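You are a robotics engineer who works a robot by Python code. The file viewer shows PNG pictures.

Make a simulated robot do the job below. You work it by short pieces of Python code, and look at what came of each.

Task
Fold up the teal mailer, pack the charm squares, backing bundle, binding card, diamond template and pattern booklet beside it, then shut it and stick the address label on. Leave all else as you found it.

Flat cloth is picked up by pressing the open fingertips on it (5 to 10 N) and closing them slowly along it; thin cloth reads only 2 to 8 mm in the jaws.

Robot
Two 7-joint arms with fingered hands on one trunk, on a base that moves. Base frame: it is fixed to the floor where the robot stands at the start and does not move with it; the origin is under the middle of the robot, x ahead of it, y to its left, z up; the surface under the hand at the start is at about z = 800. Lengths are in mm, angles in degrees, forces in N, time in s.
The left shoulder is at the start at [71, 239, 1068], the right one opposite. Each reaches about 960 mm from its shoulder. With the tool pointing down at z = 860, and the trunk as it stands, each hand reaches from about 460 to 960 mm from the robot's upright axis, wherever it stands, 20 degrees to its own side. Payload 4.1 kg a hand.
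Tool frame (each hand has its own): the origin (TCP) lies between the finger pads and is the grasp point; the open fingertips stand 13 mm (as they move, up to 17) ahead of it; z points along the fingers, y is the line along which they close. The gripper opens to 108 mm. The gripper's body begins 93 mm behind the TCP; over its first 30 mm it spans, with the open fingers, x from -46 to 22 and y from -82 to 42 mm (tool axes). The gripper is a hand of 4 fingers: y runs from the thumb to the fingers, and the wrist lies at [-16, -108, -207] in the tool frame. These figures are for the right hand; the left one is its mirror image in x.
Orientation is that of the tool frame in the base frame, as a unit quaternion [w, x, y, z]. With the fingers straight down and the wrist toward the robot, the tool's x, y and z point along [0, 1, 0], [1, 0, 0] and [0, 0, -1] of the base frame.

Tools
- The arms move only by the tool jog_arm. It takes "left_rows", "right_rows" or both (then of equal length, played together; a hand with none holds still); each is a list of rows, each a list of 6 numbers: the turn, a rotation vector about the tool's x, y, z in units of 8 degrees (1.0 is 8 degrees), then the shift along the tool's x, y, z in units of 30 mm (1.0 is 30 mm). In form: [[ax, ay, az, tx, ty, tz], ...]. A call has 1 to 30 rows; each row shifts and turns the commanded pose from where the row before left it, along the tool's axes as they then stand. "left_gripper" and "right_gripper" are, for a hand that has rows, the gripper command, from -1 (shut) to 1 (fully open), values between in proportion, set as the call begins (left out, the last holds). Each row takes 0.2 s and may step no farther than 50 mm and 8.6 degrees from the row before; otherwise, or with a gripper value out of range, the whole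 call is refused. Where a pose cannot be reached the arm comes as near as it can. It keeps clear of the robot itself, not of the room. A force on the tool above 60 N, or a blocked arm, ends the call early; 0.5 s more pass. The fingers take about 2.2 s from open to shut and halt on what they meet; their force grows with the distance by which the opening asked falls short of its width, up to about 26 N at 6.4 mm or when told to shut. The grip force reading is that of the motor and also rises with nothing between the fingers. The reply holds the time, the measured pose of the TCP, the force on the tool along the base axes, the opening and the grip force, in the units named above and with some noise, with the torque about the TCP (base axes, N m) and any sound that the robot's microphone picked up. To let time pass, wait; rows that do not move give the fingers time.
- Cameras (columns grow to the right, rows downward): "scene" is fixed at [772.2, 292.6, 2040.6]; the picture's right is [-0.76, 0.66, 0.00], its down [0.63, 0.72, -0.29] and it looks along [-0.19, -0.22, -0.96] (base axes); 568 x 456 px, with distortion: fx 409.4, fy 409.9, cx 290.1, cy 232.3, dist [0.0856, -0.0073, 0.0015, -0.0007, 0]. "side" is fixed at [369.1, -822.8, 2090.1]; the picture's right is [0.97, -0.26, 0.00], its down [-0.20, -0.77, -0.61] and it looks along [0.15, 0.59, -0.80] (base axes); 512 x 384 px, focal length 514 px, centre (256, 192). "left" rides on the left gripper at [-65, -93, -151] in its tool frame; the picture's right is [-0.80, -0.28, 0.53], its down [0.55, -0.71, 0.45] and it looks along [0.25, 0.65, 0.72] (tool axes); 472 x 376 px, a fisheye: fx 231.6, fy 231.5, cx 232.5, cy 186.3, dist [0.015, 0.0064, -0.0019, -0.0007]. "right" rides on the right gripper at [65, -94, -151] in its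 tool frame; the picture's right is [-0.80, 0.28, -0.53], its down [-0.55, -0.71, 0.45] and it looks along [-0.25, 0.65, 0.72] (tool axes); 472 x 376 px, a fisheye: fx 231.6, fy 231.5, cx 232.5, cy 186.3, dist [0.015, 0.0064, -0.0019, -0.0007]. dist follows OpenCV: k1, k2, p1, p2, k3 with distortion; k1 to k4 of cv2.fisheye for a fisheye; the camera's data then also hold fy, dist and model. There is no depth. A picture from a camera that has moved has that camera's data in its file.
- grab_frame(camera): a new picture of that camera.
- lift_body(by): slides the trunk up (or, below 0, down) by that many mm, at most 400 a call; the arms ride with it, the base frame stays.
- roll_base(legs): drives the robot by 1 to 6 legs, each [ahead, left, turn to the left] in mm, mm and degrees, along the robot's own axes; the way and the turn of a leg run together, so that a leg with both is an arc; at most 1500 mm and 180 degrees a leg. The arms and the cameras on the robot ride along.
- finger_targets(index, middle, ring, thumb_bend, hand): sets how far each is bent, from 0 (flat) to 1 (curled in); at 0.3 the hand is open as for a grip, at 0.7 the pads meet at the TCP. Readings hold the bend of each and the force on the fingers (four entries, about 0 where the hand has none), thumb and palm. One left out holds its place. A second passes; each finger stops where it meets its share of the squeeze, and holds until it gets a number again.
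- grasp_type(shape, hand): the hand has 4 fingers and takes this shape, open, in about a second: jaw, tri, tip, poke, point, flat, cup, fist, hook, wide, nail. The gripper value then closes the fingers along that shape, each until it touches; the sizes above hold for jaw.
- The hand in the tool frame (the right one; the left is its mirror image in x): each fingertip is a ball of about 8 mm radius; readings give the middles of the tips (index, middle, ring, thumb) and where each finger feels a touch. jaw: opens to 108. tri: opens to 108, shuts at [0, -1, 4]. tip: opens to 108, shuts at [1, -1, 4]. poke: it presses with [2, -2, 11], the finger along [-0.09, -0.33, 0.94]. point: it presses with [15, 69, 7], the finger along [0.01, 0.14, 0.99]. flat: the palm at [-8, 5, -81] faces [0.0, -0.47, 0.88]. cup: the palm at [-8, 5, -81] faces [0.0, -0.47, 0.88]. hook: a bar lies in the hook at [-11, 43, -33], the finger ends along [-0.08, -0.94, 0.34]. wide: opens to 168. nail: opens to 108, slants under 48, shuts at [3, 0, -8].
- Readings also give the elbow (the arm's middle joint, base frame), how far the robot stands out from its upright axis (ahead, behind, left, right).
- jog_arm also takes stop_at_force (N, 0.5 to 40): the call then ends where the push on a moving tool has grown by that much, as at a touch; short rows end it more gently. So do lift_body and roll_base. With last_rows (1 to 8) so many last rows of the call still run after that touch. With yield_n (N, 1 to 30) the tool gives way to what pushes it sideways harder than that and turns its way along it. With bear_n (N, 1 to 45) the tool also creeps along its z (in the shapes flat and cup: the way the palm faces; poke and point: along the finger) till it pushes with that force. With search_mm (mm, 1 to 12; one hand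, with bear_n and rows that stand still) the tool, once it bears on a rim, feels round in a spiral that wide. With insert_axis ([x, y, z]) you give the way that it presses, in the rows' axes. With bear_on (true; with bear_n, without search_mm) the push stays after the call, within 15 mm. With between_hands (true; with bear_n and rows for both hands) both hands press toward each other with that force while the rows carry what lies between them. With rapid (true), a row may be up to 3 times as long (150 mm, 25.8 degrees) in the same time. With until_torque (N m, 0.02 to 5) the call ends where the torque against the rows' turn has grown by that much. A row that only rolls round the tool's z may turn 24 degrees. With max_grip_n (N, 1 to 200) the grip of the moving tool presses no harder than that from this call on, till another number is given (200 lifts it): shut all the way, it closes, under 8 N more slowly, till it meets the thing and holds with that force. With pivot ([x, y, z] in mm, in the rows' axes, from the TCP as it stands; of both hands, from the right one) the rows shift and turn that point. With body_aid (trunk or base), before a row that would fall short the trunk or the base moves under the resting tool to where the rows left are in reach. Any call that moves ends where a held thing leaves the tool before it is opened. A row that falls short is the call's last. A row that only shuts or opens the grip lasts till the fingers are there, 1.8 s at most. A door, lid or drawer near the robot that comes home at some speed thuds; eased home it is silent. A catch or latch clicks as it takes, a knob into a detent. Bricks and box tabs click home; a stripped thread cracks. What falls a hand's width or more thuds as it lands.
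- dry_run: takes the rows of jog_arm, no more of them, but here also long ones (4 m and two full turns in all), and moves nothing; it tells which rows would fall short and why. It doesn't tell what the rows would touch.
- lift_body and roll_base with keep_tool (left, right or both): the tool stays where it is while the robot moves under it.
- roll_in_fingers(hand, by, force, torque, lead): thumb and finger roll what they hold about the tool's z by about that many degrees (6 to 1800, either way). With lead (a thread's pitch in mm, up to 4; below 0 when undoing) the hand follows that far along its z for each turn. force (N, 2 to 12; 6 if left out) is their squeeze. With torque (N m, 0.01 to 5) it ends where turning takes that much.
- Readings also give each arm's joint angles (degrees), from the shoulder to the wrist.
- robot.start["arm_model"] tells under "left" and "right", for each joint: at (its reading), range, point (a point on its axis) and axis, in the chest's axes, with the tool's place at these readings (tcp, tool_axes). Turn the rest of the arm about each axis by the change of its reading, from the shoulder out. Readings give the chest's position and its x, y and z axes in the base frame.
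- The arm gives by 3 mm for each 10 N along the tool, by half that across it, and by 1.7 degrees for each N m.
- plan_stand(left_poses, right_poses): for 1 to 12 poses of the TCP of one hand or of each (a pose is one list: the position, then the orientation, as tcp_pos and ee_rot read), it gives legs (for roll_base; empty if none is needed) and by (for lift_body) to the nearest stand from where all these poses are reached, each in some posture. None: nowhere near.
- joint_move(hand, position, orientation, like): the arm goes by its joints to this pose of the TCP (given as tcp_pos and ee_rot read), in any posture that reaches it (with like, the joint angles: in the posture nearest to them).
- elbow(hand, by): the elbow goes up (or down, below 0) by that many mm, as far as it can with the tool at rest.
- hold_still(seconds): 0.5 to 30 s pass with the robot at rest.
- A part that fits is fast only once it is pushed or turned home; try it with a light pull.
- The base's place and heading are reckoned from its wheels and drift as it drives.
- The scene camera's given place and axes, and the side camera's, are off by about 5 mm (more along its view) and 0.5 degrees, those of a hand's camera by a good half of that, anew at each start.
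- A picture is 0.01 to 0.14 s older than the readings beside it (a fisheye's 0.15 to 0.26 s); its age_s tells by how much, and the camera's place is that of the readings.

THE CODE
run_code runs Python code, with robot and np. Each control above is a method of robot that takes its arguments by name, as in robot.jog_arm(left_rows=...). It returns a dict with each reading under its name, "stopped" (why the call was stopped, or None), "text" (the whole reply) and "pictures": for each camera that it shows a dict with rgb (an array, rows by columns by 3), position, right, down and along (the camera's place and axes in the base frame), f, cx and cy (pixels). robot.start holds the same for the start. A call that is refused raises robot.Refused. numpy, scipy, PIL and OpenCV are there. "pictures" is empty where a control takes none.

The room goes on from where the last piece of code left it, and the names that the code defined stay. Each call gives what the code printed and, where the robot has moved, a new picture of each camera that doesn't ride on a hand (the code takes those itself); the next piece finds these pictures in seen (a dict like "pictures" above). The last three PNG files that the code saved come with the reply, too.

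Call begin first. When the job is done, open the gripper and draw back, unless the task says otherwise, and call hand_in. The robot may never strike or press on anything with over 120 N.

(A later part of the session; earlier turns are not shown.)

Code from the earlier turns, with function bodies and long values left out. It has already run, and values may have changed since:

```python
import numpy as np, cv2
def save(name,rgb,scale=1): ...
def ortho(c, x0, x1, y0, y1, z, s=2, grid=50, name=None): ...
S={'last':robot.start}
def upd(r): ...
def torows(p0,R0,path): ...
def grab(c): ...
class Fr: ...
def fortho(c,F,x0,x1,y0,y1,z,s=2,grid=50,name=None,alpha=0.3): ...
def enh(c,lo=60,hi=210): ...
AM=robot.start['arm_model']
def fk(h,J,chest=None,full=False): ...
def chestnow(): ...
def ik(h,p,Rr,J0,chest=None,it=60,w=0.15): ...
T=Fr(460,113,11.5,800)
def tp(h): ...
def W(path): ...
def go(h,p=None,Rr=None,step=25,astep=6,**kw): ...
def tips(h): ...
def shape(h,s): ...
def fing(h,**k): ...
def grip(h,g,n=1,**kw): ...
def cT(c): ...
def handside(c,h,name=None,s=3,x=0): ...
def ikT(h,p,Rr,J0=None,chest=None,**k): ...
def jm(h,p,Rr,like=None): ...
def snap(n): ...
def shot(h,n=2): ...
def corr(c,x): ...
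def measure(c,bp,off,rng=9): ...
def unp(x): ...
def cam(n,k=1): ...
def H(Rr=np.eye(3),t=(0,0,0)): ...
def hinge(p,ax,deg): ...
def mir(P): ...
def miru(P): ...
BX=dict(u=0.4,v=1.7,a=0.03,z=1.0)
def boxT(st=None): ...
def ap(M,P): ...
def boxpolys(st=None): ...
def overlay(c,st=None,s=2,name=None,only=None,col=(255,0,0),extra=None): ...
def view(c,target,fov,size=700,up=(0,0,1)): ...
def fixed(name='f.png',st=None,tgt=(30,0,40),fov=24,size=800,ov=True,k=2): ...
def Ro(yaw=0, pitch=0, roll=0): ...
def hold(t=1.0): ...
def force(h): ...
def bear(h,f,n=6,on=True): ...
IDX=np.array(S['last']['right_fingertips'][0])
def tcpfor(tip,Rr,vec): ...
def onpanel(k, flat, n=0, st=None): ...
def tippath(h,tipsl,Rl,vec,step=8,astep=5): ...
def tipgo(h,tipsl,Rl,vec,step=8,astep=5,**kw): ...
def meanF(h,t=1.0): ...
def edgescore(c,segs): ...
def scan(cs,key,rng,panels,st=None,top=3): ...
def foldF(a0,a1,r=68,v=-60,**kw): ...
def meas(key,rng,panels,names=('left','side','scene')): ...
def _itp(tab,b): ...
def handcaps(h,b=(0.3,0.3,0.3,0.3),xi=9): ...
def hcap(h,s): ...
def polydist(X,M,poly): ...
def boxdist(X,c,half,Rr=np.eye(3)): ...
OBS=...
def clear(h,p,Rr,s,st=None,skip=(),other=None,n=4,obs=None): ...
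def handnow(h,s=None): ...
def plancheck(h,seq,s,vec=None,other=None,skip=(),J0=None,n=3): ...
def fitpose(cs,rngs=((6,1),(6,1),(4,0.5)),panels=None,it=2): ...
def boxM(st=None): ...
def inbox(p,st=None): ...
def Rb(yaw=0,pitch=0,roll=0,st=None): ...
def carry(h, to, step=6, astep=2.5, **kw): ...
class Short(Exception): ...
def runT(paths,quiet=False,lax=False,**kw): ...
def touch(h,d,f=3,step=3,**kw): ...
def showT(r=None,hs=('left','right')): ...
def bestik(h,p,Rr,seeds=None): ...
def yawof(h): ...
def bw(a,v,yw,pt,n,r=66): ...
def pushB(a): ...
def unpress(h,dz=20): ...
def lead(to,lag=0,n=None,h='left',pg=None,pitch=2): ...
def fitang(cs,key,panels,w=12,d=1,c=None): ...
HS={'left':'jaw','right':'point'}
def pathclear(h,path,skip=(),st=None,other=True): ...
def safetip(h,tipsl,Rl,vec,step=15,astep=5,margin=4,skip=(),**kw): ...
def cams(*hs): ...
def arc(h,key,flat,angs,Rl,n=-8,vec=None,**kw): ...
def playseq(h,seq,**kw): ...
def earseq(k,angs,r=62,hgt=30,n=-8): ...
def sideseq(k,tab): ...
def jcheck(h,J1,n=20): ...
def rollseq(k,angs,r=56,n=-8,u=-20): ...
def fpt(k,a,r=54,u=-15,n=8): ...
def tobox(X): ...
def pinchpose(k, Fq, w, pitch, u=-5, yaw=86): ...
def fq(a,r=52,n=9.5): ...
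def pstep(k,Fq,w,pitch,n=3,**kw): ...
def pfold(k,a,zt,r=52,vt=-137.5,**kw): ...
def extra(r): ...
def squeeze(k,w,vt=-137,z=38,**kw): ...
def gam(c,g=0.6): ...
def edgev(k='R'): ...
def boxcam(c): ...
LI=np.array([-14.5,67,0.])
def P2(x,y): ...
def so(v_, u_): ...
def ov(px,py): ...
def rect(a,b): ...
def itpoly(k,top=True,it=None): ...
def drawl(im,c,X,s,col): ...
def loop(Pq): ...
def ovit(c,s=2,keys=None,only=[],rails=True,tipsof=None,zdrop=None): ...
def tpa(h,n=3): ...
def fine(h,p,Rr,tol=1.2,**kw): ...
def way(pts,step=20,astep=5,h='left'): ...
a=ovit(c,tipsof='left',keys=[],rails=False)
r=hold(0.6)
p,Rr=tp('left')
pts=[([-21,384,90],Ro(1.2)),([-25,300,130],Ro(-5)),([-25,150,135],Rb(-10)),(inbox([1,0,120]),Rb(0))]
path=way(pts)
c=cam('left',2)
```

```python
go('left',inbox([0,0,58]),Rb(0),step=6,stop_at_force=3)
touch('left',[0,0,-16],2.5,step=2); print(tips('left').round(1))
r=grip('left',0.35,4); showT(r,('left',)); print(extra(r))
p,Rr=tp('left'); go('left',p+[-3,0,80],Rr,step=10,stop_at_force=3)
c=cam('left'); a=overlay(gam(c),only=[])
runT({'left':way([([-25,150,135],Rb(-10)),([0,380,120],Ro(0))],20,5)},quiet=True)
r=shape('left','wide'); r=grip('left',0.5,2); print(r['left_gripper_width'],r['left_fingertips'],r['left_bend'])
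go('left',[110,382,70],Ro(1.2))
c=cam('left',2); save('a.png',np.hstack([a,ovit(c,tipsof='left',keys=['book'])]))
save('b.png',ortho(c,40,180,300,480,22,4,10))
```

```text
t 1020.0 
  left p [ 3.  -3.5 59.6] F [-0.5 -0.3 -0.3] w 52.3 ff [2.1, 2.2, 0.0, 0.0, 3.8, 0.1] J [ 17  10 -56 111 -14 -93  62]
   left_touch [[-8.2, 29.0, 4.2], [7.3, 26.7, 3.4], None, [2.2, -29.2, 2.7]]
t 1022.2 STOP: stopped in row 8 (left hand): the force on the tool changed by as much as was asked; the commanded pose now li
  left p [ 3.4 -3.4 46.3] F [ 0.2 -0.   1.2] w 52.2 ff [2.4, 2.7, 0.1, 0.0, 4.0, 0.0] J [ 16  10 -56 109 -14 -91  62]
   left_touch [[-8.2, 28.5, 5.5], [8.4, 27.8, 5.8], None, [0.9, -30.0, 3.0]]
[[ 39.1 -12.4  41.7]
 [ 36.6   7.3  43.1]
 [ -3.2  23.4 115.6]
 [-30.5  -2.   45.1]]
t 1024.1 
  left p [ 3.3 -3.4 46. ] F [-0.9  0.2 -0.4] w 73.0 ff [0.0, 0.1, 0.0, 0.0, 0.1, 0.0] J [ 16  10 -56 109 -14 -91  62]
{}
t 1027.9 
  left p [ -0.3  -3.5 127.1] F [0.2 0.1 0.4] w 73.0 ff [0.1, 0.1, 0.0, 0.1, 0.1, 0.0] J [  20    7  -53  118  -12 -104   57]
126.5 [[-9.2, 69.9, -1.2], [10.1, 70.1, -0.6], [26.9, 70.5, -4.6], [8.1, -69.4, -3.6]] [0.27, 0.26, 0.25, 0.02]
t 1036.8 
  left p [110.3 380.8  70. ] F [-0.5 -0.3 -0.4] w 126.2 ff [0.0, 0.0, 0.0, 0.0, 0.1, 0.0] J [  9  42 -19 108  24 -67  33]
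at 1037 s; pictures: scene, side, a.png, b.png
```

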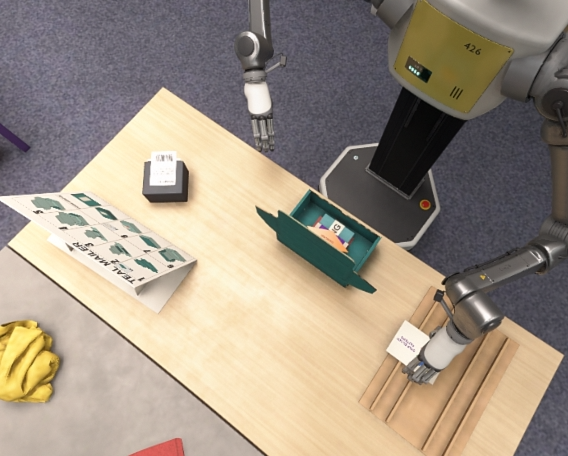

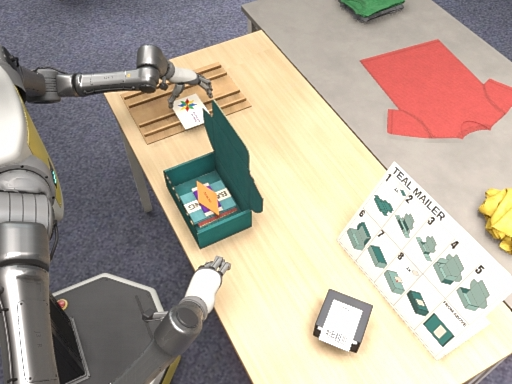

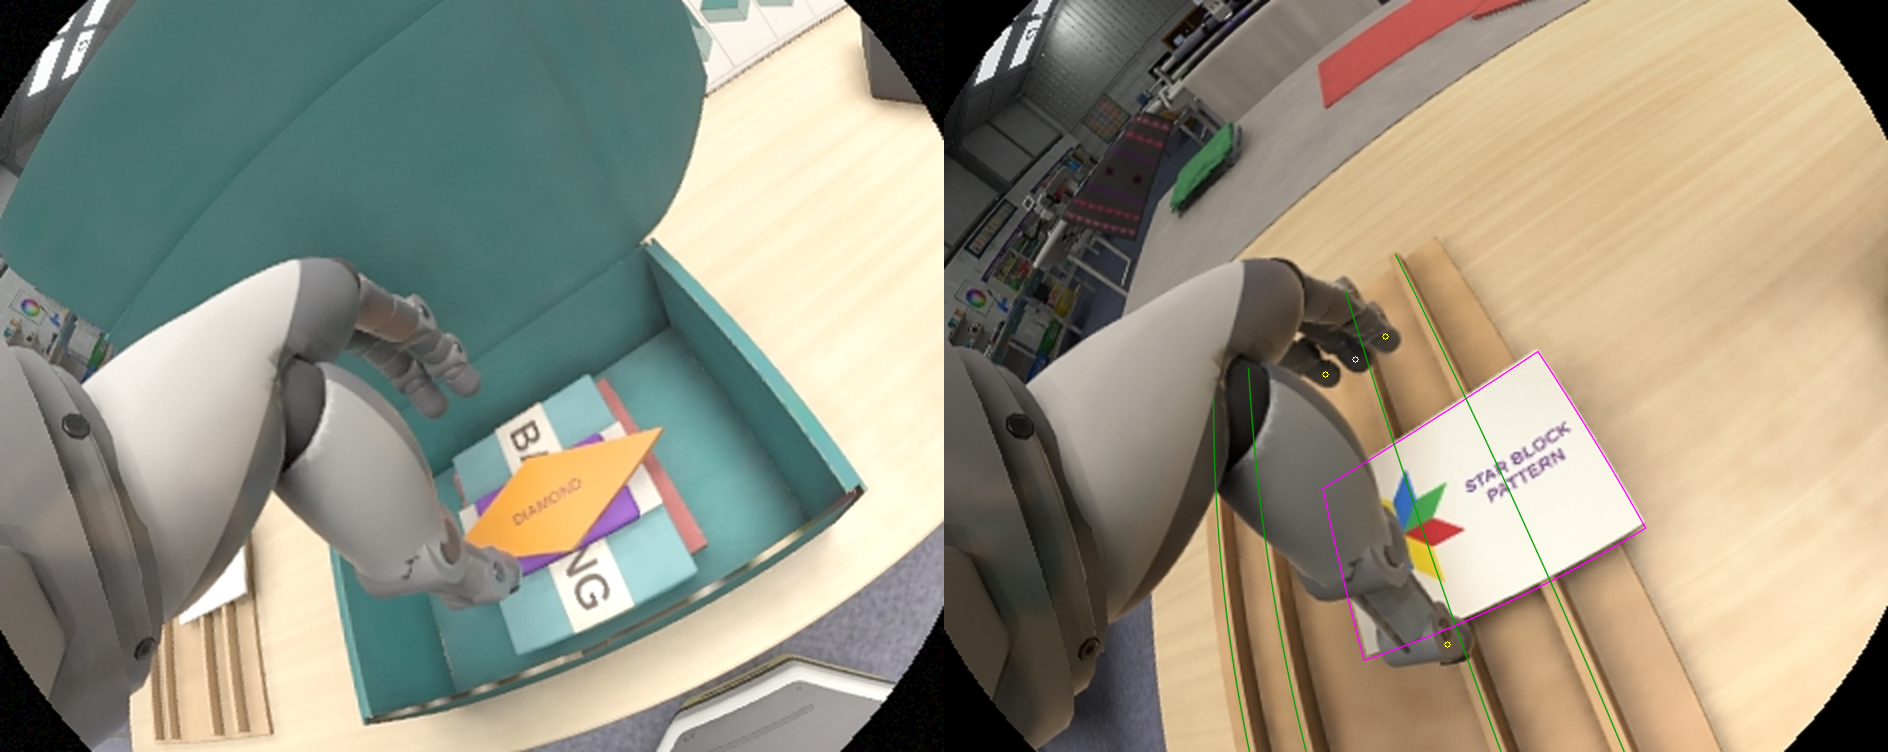

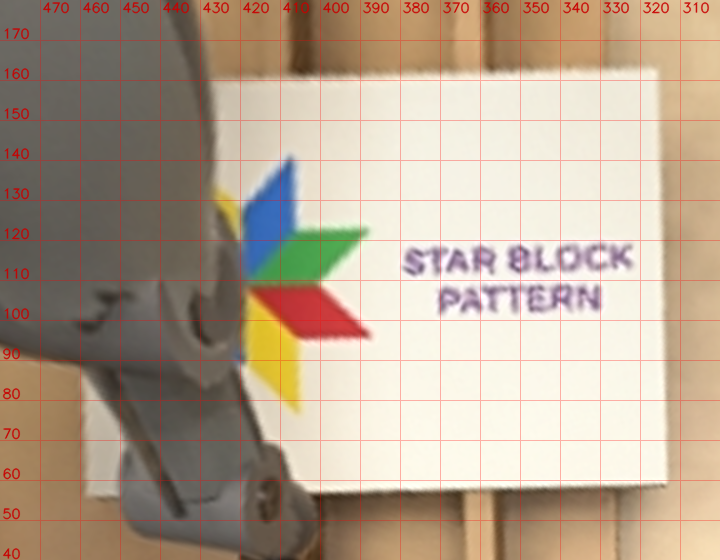

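```python
r=shape('left','tri'); r=fing('left',index=0.27,middle=0.26,thumb_bend=0.05); print(r['left_gripper_width'],r['left_fingertips'],r['left_bend'])
go('left',[109.5,385,45],Ro(1.2,1),step=10,quiet=True)
fine('left',np.array([109.5,385,42.]),Ro(1.2,1))
go('left',[109.5,385,26.5],Ro(1.2,1),step=2,stop_at_force=3,lax=True)
print(tips('left').round(1))
c=cam('left'); a=ovit(c,tipsof='left',keys=[],rails=False)
r=grip('left',0.8,8,max_grip_n=6); r=hold(0.6); showT(r,('left',)); print(tips('left').round(1))
c=cam('left'); save('a.png',np.hstack([a,ovit(c,tipsof='left',keys=[],rails=False)]))
```

```text
115.6 [[-8.1, 53.0, 5.9], [10.0, 66.2, 3.0], [26.7, -8.3, -59.4], [9.2, -76.2, -5.6]] [0.34, 0.28, 0.95, 0.03]
t 1044.9 
  left p [110.2 386.1  25.7] F [ 0.  -0.4 -0.5] w 126.6 ff [0.0, 0.0, 0.0, 0.1, 0.0, 0.0] J [  8  39 -20 102  20 -60  32]
[[171.5 379.7  22.7]
 [176.1 397.9  23.7]
 [100.2 412.5  85. ]
 [ 31.5 393.7  30.2]]
t 1048.0 
  left p [110.2 386.3  25.9] F [-0.5 -0.2  0.3] w 99.9 ff [3.1, 3.0, 0.0, 0.1, 6.0, 0.0] J [  8  39 -20 102  20 -60  32]
   left_touch [[-9.9, 50.5, 3.3], [9.5, 50.2, 4.4], None, [6.7, -55.2, 0.7]]
[[166.5 377.7  21.4]
 [166.3 397.   23.1]
 [104.3 412.8  97. ]
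 [ 49.1 392.   23.6]]
at 1048 s; pictures: scene, side, a.png
```

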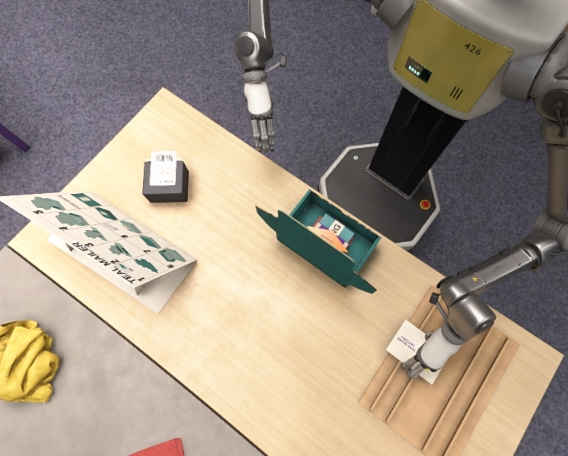

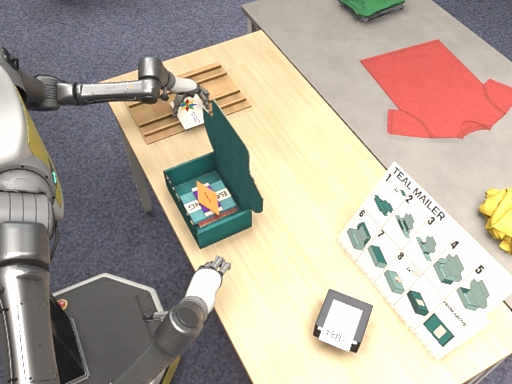

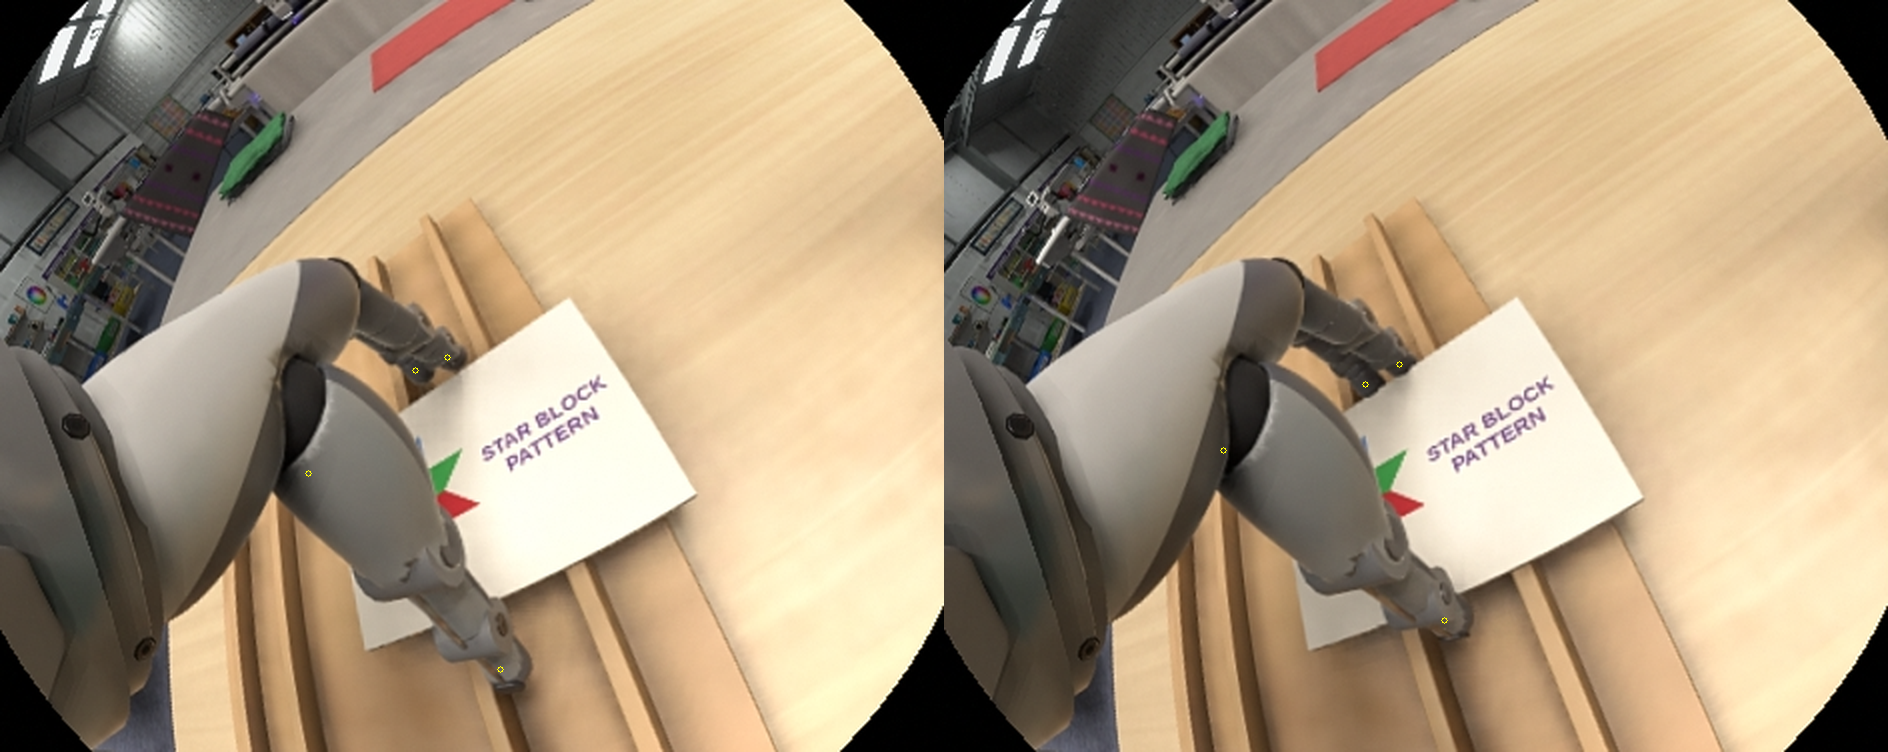

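```python
p,Rr=tp('left'); go('left',p+[0,0,15],Rr,step=3,lax=True); print(meanF('left'))
assert S['last']['left_finger forces'][4]>2 and S['last']['left_gripper_width']>96
HS['left']=(0.33,0.33,0.95,0.3)
pts=[([105,384,90],Ro(1.2,1)),([-20,330,130],Ro(-5,1)),([-30,150,135],Rb(-8,1)),(inbox([-4,0,120]),Rb(0,1))]
path=way(pts); print(pathclear('left',path[2:]))
for z in (120,80,47): print(z,clear('left',inbox([-4,0,z]),Rb(0,1),(0.3,0.3,0.95,0.3)))
runT({'left':way(pts,12,4)})
c=cam('left',2); save('a.png',overlay(gam(c),only=[]))
fixed('b.png',tgt=(0,0,60),fov=22,ov=False)
```

```text
t 1049.5 
  left p [108.4 384.4  41.3] F [-1.  -0.3 -0.8] w 99.6 ff [3.0, 3.0, 0.0, 0.0, 6.0, 0.0] J [  8  40 -20 104  21 -62  32]
   left_touch [[-9.9, 50.7, 4.0], [10.0, 50.1, 4.2], None, [7.8, -54.5, 0.9]]
[-0.   -0.26 -0.32]
(14, 'mid2', 'lid', 26, 27)
120 [(10, 'mid2', 'lid'), (27, 'th3', 'F'), (32, 'idx3', 'B'), (57, 'palm', 'tuck')]
80 [(9, 'th3', 'F'), (10, 'mid2', 'lid'), (12, 'mid2', 'B'), (65, 'th3', 'base')]
47 [(9, 'mid2', 'B'), (10, 'th3', 'F'), (11, 'mid1', 'lid'), (32, 'th3', 'base')]
t 1061.2 
  left p [ -3.9  -5.8 120. ] F [0.4 0.8 0.3] w 101.4 ff [2.5, 3.4, 0.0, 0.0, 5.7, 0.1] J [  18    7  -54  118  -15 -102   56]
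   left_touch [[-9.3, 49.4, 4.4], [9.2, 50.2, 3.5], None, [7.0, -54.5, 3.8]]
at 1061 s; pictures: scene, side, a.png, b.png
```

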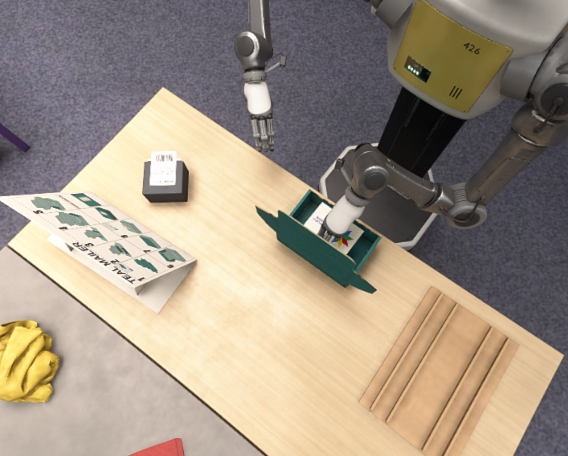

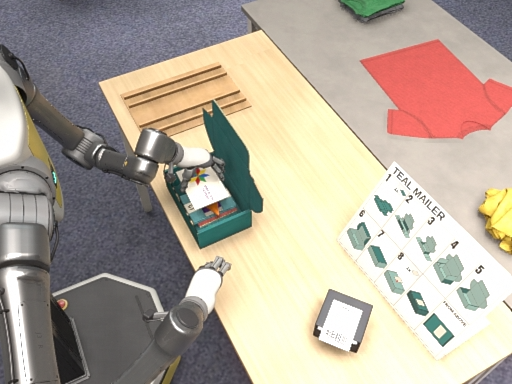

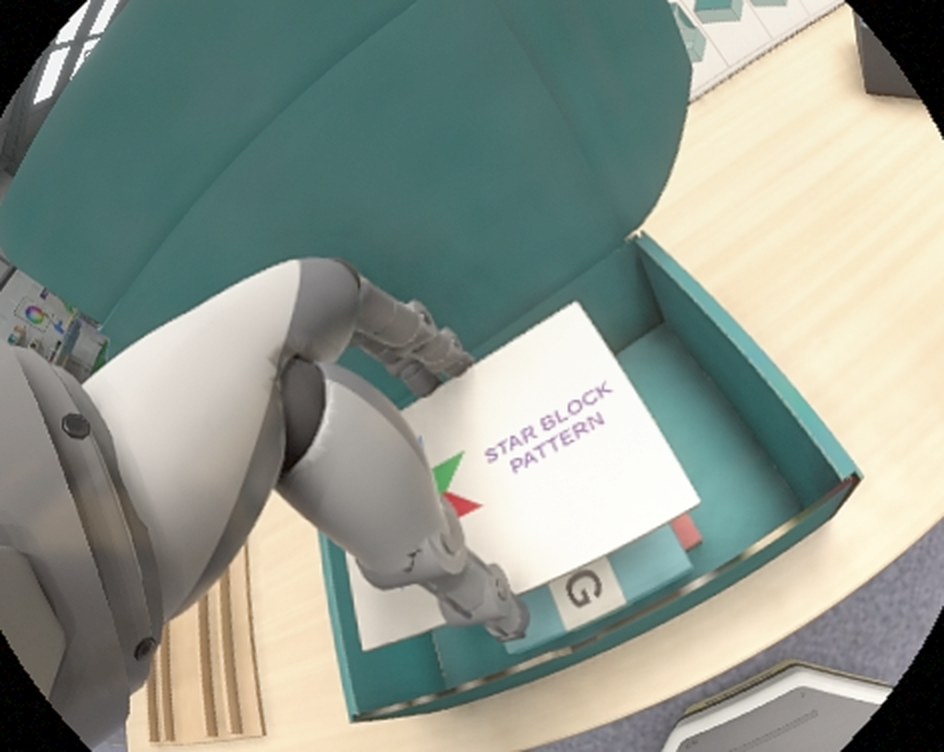

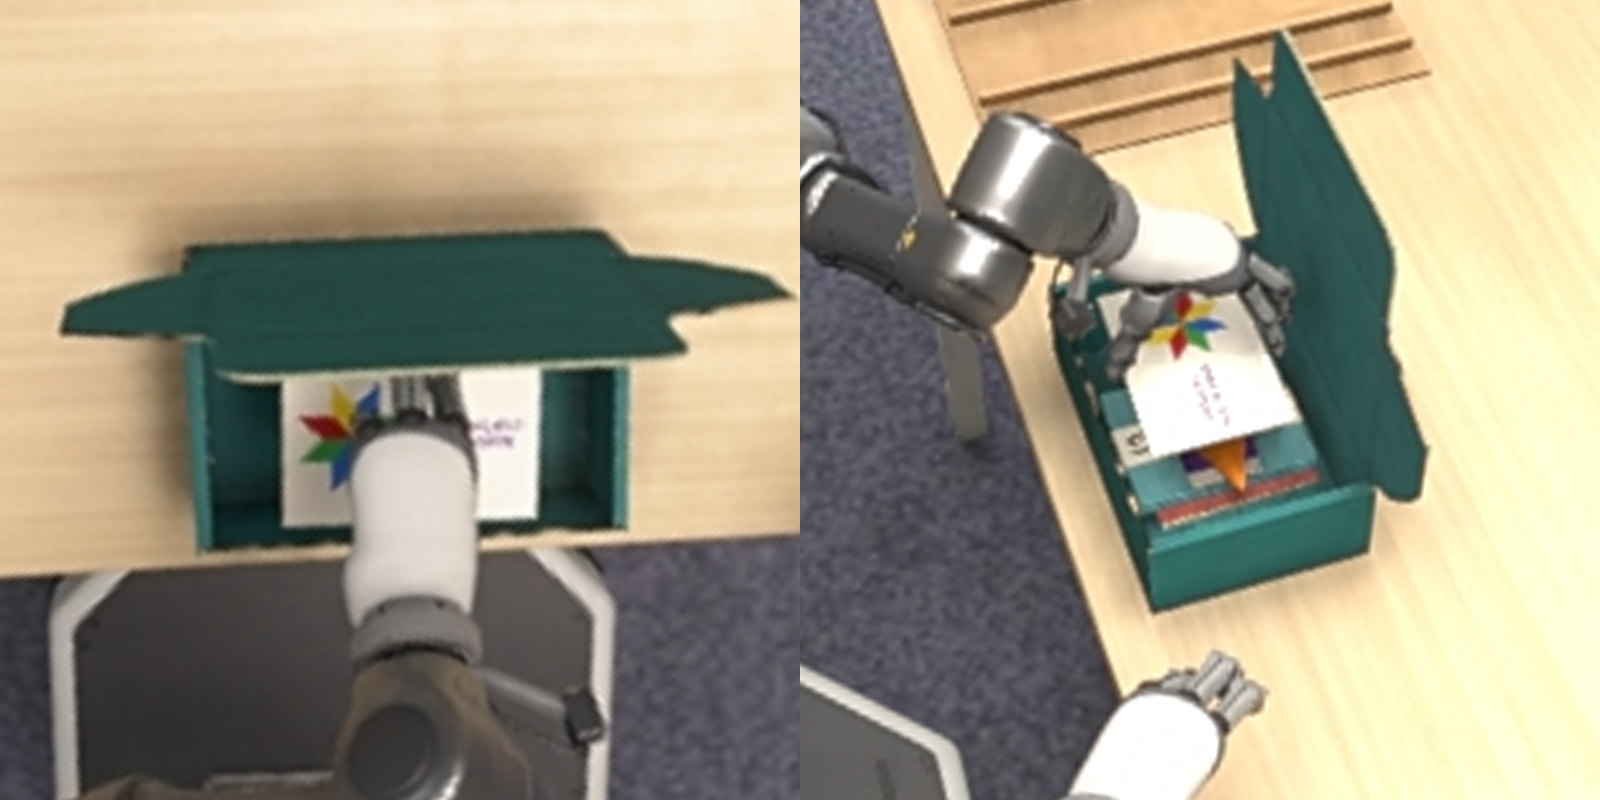

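```python
go('left',inbox([-2,0,60]),Rb(0,1),step=5,stop_at_force=3)
touch('left',[0,0,-16],2.5,step=2); print(tobox(tips('left')).round(1))
r=grip('left',1,3); print(tobox(tips('left')).round(1),r['left_finger forces'])
r=fing('left',index=0.26,middle=0.275,thumb_bend=0.22); hold(0.8); print(tobox(tips('left')).round(1)); showT(None,('left',))
p,Rr=tp('left'); go('left',p+[-1,0,80],Rr,step=5,stop_at_force=3)
c=cam('left'); save('a.png',overlay(gam(c),only=[]))
```

```text
t 1064.3 
  left p [ 1.7 -4.2 58.8] F [ 0.  -1.3 -0.3] w 100.6 ff [2.6, 3.3, 0.1, 0.1, 5.7, 0.0] J [ 15   9 -55 110 -16 -92  60]
   left_touch [[-8.7, 50.3, 4.7], [9.2, 49.9, 3.0], None, [7.5, -55.2, 4.3]]
t 1065.9 STOP: stopped in row 6 (left hand): the force on the tool changed by as much as was asked; the commanded pose now li
  left p [ 1.3 -2.3 52.6] F [0.  0.5 0.1] w 100.2 ff [2.6, 3.4, 0.0, 0.0, 5.7, 0.0] J [ 17  11 -57 110 -14 -92  63]
   left_touch [[-9.4, 48.6, 3.6], [9.0, 49.2, 4.7], None, [6.6, -55.0, 2.1]]
[[ 54.7  -6.9  48.5]
 [ 55.   11.2  49.5]
 [ -6.2  29.1 123.5]
 [-61.8   9.7  49.3]]
[[ 55.8  -8.2  49.1]
 [ 58.2  11.1  49.3]
 [ -6.5  28.8 123.5]
 [-65.6  10.5  50.7]] [0.2, 0.0, 0.0, 0.0, 0.1, 0.1]
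[[ 56.3  -5.8  48. ]
 [ 65.6  11.2  50.7]
 [ -6.7  29.  123.3]
 [-68.4  10.   51.7]]
t 1069.2 
  left p [ 1.1 -2.4 52.4] F [-0.9  0.2  0.1] w 110.5 ff [0.0, 0.0, 0.0, 0.0, 0.4, 0.1] J [ 17  11 -57 110 -14 -92  63]
t 1073.1 
  left p [  0.2  -3.2 131.4] F [0.  0.5 0.1] w 110.5 ff [0.0, 0.0, 0.1, 0.0, 0.0, 0.0] J [  21    8  -54  119  -12 -105   59]
at 1073 s; pictures: scene, side, a.png
```

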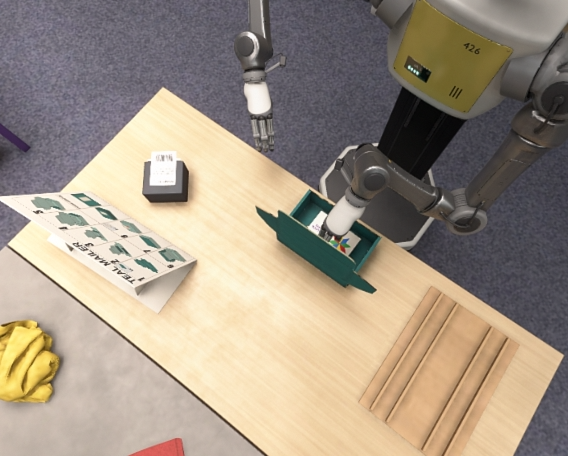

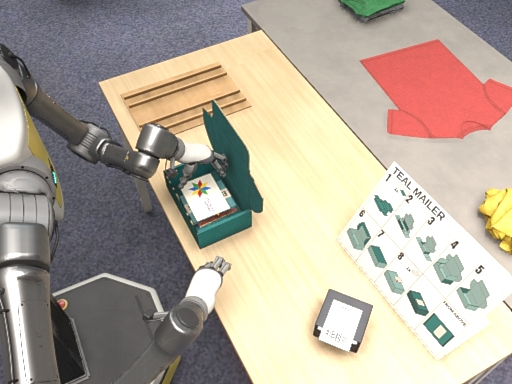

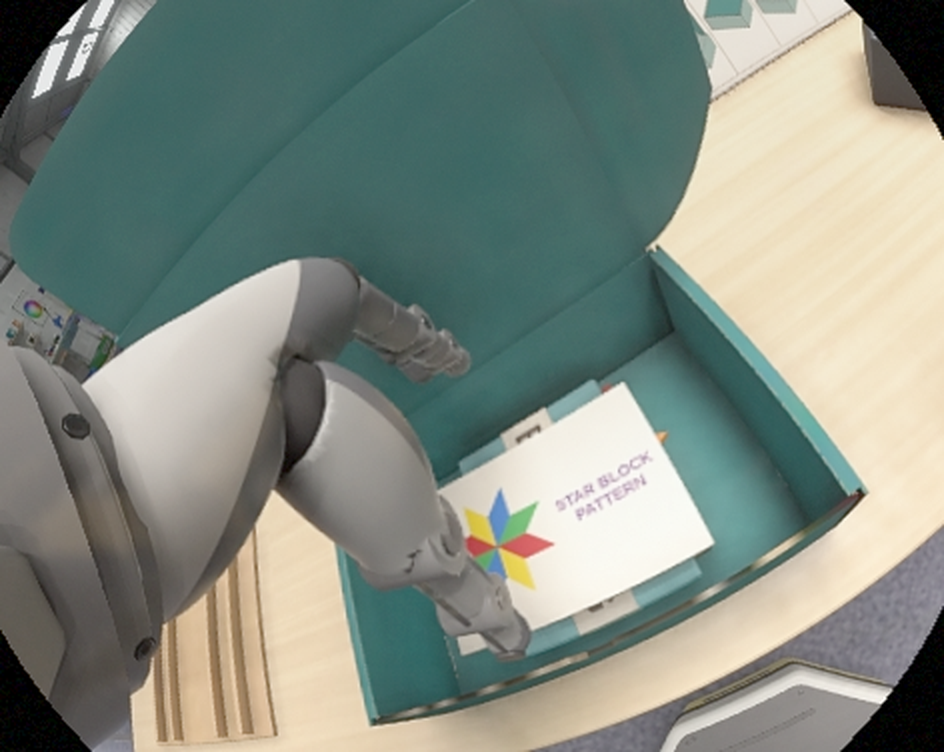

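```python
go('left',inbox([-50,60,180]),Rb(-10,5),quiet=True)
shape('left','jaw'); grip('left',0.0,2,max_grip_n=200); HS['left']=(0.5,0.5,0.5,0.5)
r=upd(robot.lift_body(by=110)); showT(r); print(T.l(r['chest position']))
shape('right','point'); HS['right']='point'
cs=cams('left','right')
fitpose(cs,((4,1),(4,1),(2,0.5)),panels=['base','F','B','L','R','lid','DL','DR','tuck'],it=2)
fitang(cs,'lid',['lid','DL','DR','tuck'],4,0.5)
print(BX)
save('a.png',np.hstack([overlay(gam(c),only=['F','B','L','R','lid','DL','DR','tuck']) for c in cs[2:]]))
print(S['last']['right_fingertips'],S['last']['right_bend'],IDX,LI)
print(np.array(AM['left']['range']).round())
```

```text
t 1078.9 
  left p [-47.9  52.6 291.2] F [-0.   0.4 -0.9] w 53.6 ff [0.0, 0.0, 0.0, 0.0, 0.0, 0.0] J [  18   18  -55  138  -10 -108   51]
  right p [-123.6 -332.4  250.2] F [-0.  -0.2  0.3] w 29.0 ff [0.0, 0.0, 0.0, 0.0, 0.0, 0.0] J [-28  82 -24 126 -20   5  66]
[-488.78750802   -1.37913061  619.        ]
{'u': 2.2, 'v': -5.8, 'a': 1.2}
lid [(1.5, 2014)]
{'u': 2.2, 'v': -5.8, 'a': 1.2, 'z': 2.0, 'F': 90.5, 'B': 88.5, 'FL': 88.0, 'FR': 89, 'BL': 89.0, 'BR': 91.0, 'L': 90, 'Ls': 90, 'Li': 90, 'R': 90, 'Rs': 90, 'Ri': 90, 'lid': 1.5, 'DL': 0.0, 'DR': 0.0, 'tuck': 0.0}
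[[14.5, 71.0, -0.7], [-10.9, -9.2, -54.8], [-27.3, -10.5, -62.2], [10.9, 35.7, -29.1]] [0.26, 0.96, 0.97, 0.97] [14.8 67.7 -0.2] [-14.5  67.    0. ]
[[ -66.  170.]
 [ -23.  147.]
 [-147.  147.]
 [   2.  144.]
 [-164.  164.]
 [-115.  115.]
 [-172.  172.]]
at 1081 s; pictures: scene, side, a.png
```

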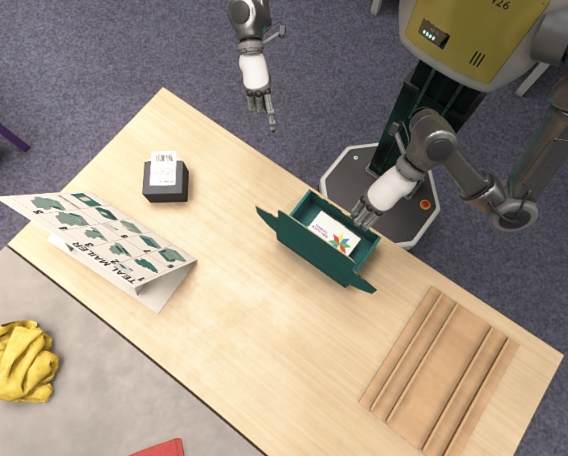

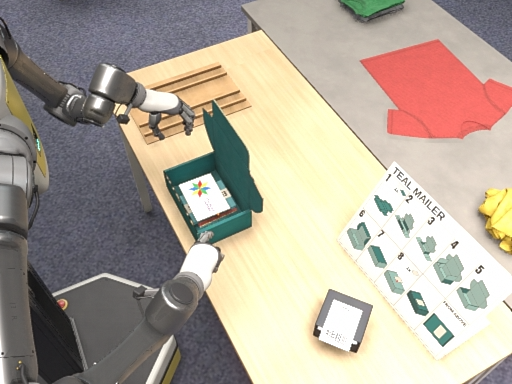

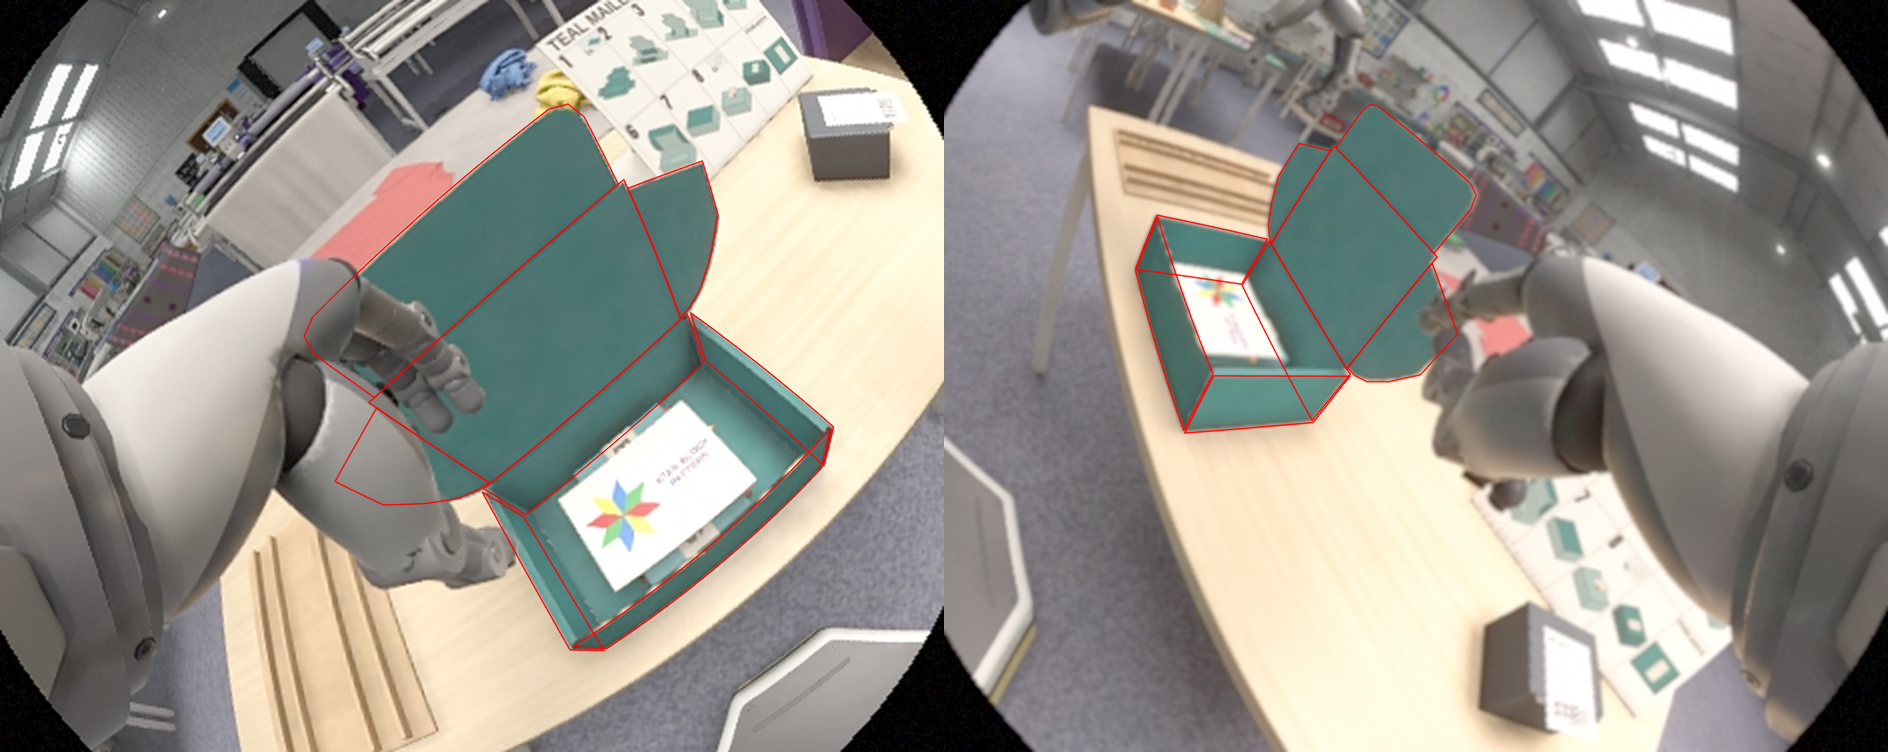

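```python
IDX=np.array([14.5,70,-0.5])
OBS['stack']=((2,-5,25),(72,76,26),np.eye(3))
del OBS['tray']; OBS['tray']=((120,470,11),(205,145,12),np.eye(3))
pl=onpanel('tuck',(374,-78),0); print(pl,tobox(pl))
for pit in (0,10,20):
    J,e,m=ikT('left',pl,Rb(0,pit)); print(pit,J.round(),round(e,1),round(m), [ (round(m_),J_.round()) for m_,J_ in bestik('left',pl,Rb(0,pit))[:2]])
pts,rad,nm=hcap('left','shut'); oth=(pl+pts@Rb(0,5).T,rad)
def dustseq(k,angs,pitch=30,r=56,x=270):
    sg=1 if k=='DL' else -1; out=[]
    for a in angs:
        yaw=np.interp(a,[0,60,90,130],[92,75,62,50])
        out.append((onpanel(k,(x,sg*(117+r)),-10,{k:a}),Rb(-sg*yaw,pitch),{k:a}))
    return out
for pit in (15,35):
    print('pitch',pit)
    plancheck('right',dustseq('DR',[0,20,40,60,80,100,115,130],pit),'point',IDX,other=oth,skip=[('idx3','DR')],J0=[48,77,-47,117,100,-60,-30])
```

```text
[ 90.01346757 -81.97768051 291.9712153 ] [ 86.19886366 -78.         291.9712153 ]
0 [  46.    9.  -59.  104.   10. -104.   75.] 0.0 11 [(19, array([ 63.,  21., -77., 108.,  28., -96.,  97.])), (15, array([  57.,   17.,  -70.,  106.,   22., -100.,   89.]))]
10 [ 35.   1. -53. 102. -14. -98.  62.] 0.0 17 [(18, array([ 31.,  -3., -49., 101., -18., -97.,  56.])), (18, array([ 32.,  -3., -50., 101., -18., -97.,  56.]))]
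20 [ 27.  -2. -53. 102. -29. -89.  58.] 0.0 21 [(23, array([ 31.,   2., -57., 103., -25., -92.,  64.])), (22, array([ 27.,  -1., -53., 102., -29., -90.,  59.]))]
pitch 15
[ 102 -177  188] [(0, 'idx2', 'DR'), (49, 'idx3', 'lid'), (75, 'idx2', 'tuck')] [ 36  43 -34  76 105 -74 -78] 0.0 41
[  82 -177  188] [(2, 'idx2', 'DR'), (49, 'idx3', 'lid'), (75, 'idx2', 'tuck')] [ 29  45 -30  87 100 -70 -69] 0.0 45
[  64 -171  188] [(4, 'idx2', 'DR'), (49, 'idx3', 'lid'), (74, 'idx2', 'tuck')] [ 23  47 -29  97  96 -63 -61] 0.0 47
[  48 -159  188] [(5, 'idx2', 'DR'), (49, 'idx3', 'lid'), (72, 'idx2', 'tuck')] [ 19  50 -31 105  90 -55 -52] 0.0 39
[  38 -142  188] [(6, 'idx2', 'DR'), (48, 'idx3', 'lid'), (70, 'idx2', 'tuck')] [ 15  52 -35 114  77 -45 -35] 0.0 30
[  34 -122  188] [(7, 'idx2', 'DR'), (48, 'idx3', 'lid'), (65, 'idx1', 'tuck')] [ 13  52 -40 119  60 -39 -16] 0.0 25
[  36 -108  188] [(7, 'idx2', 'DR'), (46, 'idx3', 'lid'), (61, 'idx1', 'tuck')] [ 12  51 -43 121  47 -38  -4] 0.0 23
[ 41 -94 188] [(7, 'idx2', 'DR'), (40, 'idx3', 'lid'), (57, 'idx1', 'tuck')] [ 11  48 -45 121  36 -39   6] 0.0 23
pitch 35
[ 102 -177  188] [(0, 'idx2', 'DR'), (49, 'idx3', 'lid'), (79, 'idx3', 'tuck')] [ 35  31 -16  53 110 -90 -96] 0.0 25
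[  82 -177  188] [(3, 'idx2', 'DR'), (49, 'idx3', 'lid'), (79, 'idx3', 'tuck')] [ 25  32 -11  69 107 -84 -87] 0.0 31
[  64 -171  188] [(5, 'idx2', 'DR'), (49, 'idx3', 'lid'), (79, 'idx3', 'tuck')] [ 17  33 -10  81 105 -77 -81] 0.0 38
[  48 -159  188] [(8, 'idx2', 'DR'), (48, 'idx3', 'lid'), (77, 'idx2', 'tuck')] [ 11  33  -9  91 102 -69 -76] 0.0 46
[  38 -142  188] [(9, 'idx2', 'DR'), (48, 'idx3', 'lid'), (75, 'idx2', 'tuck')] [  3  33 -11 102  96 -57 -68] 0.0 42
[  34 -122  188] [(10, 'idx2', 'DR'), (48, 'idx3', 'lid'), (72, 'idx2', 'tuck')] [ -1  34 -16 109  88 -44 -59] 0.0 35
[  36 -108  188] [(10, 'idx2', 'DR'), (46, 'idx3', 'lid'), (70, 'idx2', 'tuck')] [ -1  37 -23 113  80 -33 -50] 0.0 31
[ 41 -94 188] [(10, 'idx2', 'DR'), (40, 'idx3', 'lid'), (66, 'idx2', 'tuck')] [ -1  38 -31 115  64 -24 -35] 0.0 29
at 1081 s; pictures: none, as the robot has not moved
```

```python
Rr=Rb(80,20); p=tcpfor(inbox([20,-280,260]),Rr,IDX)
J1,e,m=ikT('right',p,Rr,[36,43,-34,76,105,-74,-78]); print(J1.round(),e,m,jcheck('right',J1))
path=way([(inbox([0,-20,350]),Rb(0,18)),(inbox([86,-78,352]),Rb(0,12))]); print(pathclear('left',path))
print(robot.dry_run(left_rows=torows('left',W(path)))['text'] if False else '')
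```

```text
tcp range [-127. -522.  179.] [  32. -335.  250.]
[ 14.  56. -11.  97. 110. -75. -69.] 3.854646743295677e-13 40.380529473165595 (78, 'idx3', 'disp', 12, 20)
(23, 'idx3', 'tuck', 8, 12)
at 1081 s; pictures: none, as the robot has not moved
```

```python
p0,R0=tp('right'); go('right',p0+[10,0,50],R0,quiet=True)
Rr=Rb(80,20); p=tcpfor(inbox([20,-280,300]),Rr,IDX)
J1,e,m=ikT('right',p,Rr,J1); print(J1.round(),e,m,jcheck('right',J1))
jm('right',p,Rr,J1)
runT({'left':way([(inbox([0,-20,350]),Rb(0,18)),(inbox([86,-78,352]),Rb(0,12))])})
go('left',inbox([86.5,-78,320]),Rb(0,6),step=8,stop_at_force=3)
c=cam('left'); c2=cam('right'); save('a.png',np.hstack([overlay(gam(c),only=['lid','DL','DR','tuck'],extra=tips('left')),overlay(gam(c2),only=['lid','DL','DR','tuck'])]))
print(tobox(tips('left')).round(1))
```

```text
tcp range [-118. -528.  227.] [  33. -334.  304.]
[ 15.  58.  -8. 101. 112. -76. -65.] 4.696962885230444e-13 39.38954160824741 (125, 'idx3', 'disp', 12, 20)
t 1084.7 
  right p [  32.4 -352.   275.6] F [-0.5  0.3  0.1] w 103.8 ff [0.0, 0.0, 0.1, 0.0, 0.1, 0.0] J [ 14  57  -7 101 111 -77 -65]
t 1087.7 
  left p [ 90.7 -81.7 352. ] F [-0.2 -0.9  0.5] w 53.6 ff [0.1, 0.0, 0.0, 0.0, 0.1, 0.0] J [  39   -1  -50  107  -15 -106   58]
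t 1089.7 
  left p [ 88.7 -82.1 322.2] F [0.1 0.2 0.5] w 53.6 ff [0.1, 0.1, 0.0, 0.1, 0.0, 0.0] J [  37   -2  -49  104  -11 -105   58]
[[119.3 -86.3 321.6]
 [120.7 -68.4 320.7]
 [119.5 -50.7 326. ]
 [ 49.4 -74.5 315. ]]
at 1090 s; pictures: scene, side, a.png
```

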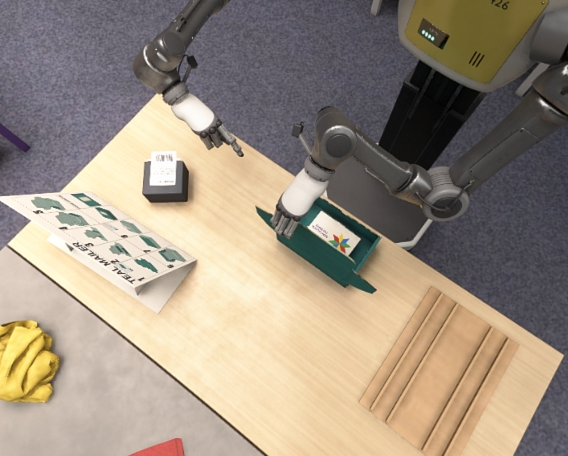

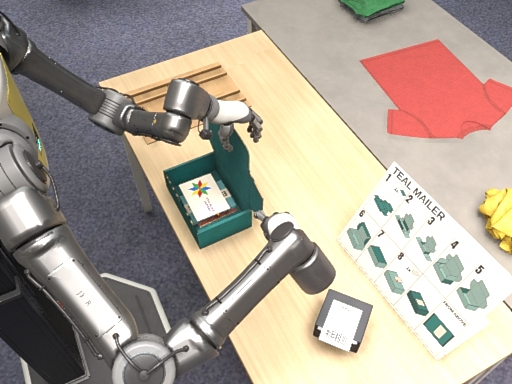

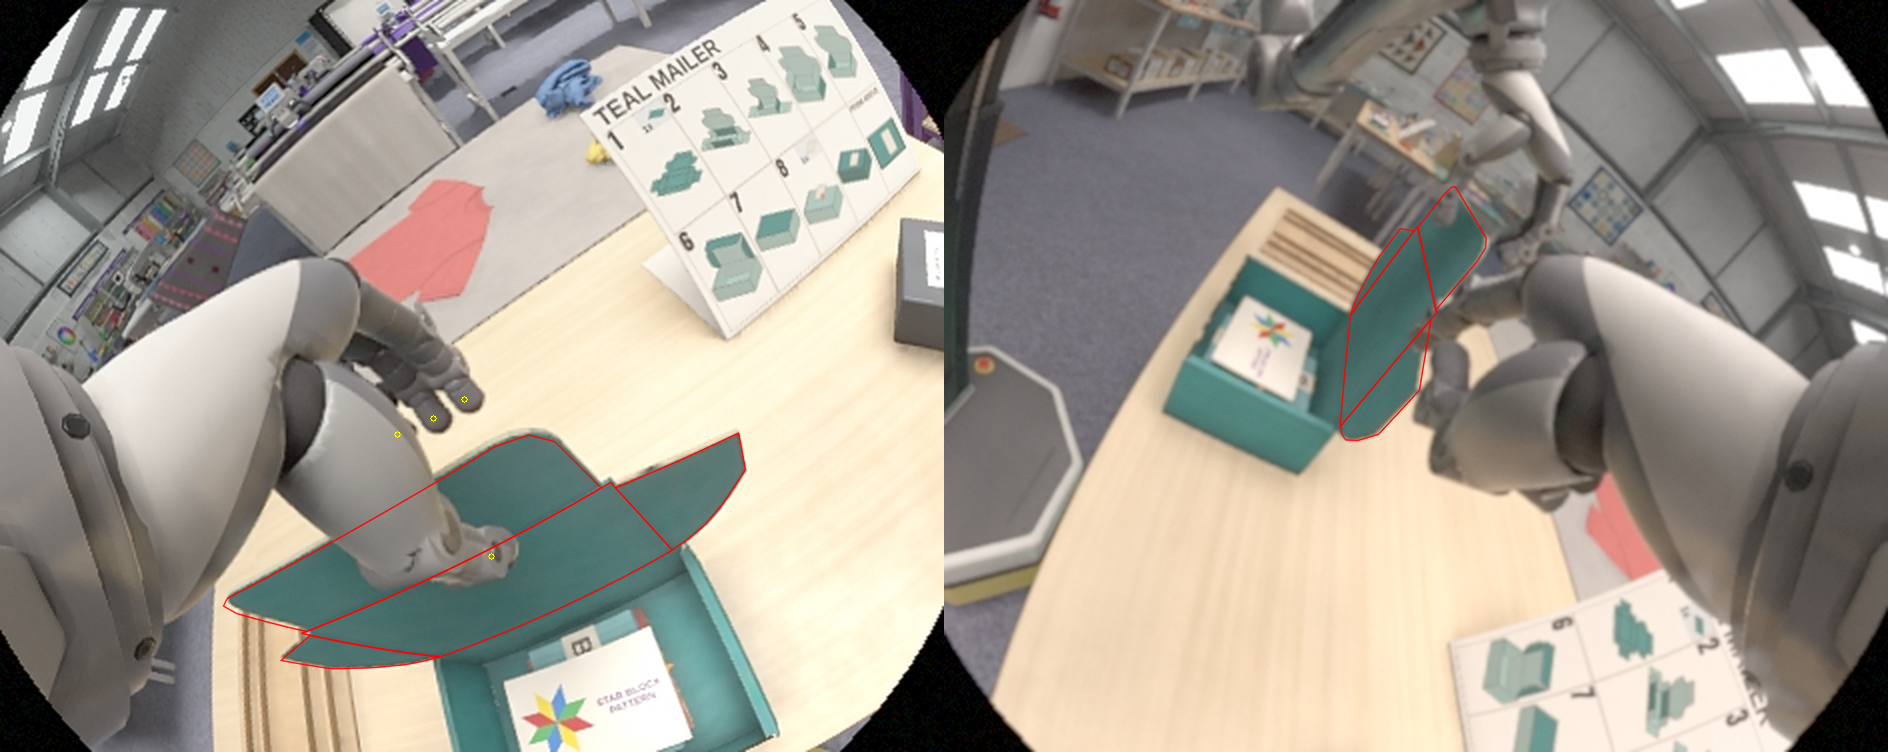

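```python
go('left',inbox([87.5,-78,296]),Rb(0,2),step=6,stop_at_force=3,quiet=True)
r=grip('left',-1,3); r=hold(0.8); showT(r,('left',)); HS['left']='shut'
seq=dustseq('DR',[-12],20)
safetip('right',[inbox([115,-240,230]),inbox([118,-190,192]),seq[0][0]],[Rb(90,20),Rb(92,20),seq[0][1]],IDX)
showT(); print(tobox(tips('right')[0]))
c=cam('left'); c2=cam('right'); save('a.png',np.hstack([overlay(gam(c),only=['lid','DL','DR','tuck'],extra=tips('right')),overlay(gam(c2),only=['lid','DL','DR','tuck'])]))
```

```text
t 1095.2 
  left p [ 92.5 -80.5 293.8] F [ 0.4  1.  -0.1] w 0.1 ff [12.7, 6.9, 4.1, 0.0, 23.7, 0.0] J [  36   -2  -48  101   -8 -103   58]
   left_touch [[-8.5, -3.1, 3.7], [8.6, -4.0, 4.3], [27.6, -2.0, -0.6], [-1.2, -6.5, 2.8]]
clear (12, 'idx2', 'DR', 22, 23)
t 1098.9 
  left p [ 92.5 -80.9 293.8] F [-0.   0.4 -0.1] w 0.1 ff [12.4, 6.3, 6.0, 0.0, 25.0, 0.0] J [  36   -2  -48  101   -8 -103   58]
  right p [ 133.6 -237.2  162.9] F [-0.5 -0.4  0.1] w 103.8 ff [0.1, 0.0, 0.0, 0.0, 0.1, 0.0] J [ 34  36 -22  70 100 -83 -82]
   left_touch [[-8.5, -3.0, 3.7], [8.1, -3.4, 4.9], [28.4, -3.2, 0.3], [-0.4, -5.3, 2.9]]
[ 109.44060917 -171.96056475  185.96221471]
at 1099 s; pictures: scene, side, a.png
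```

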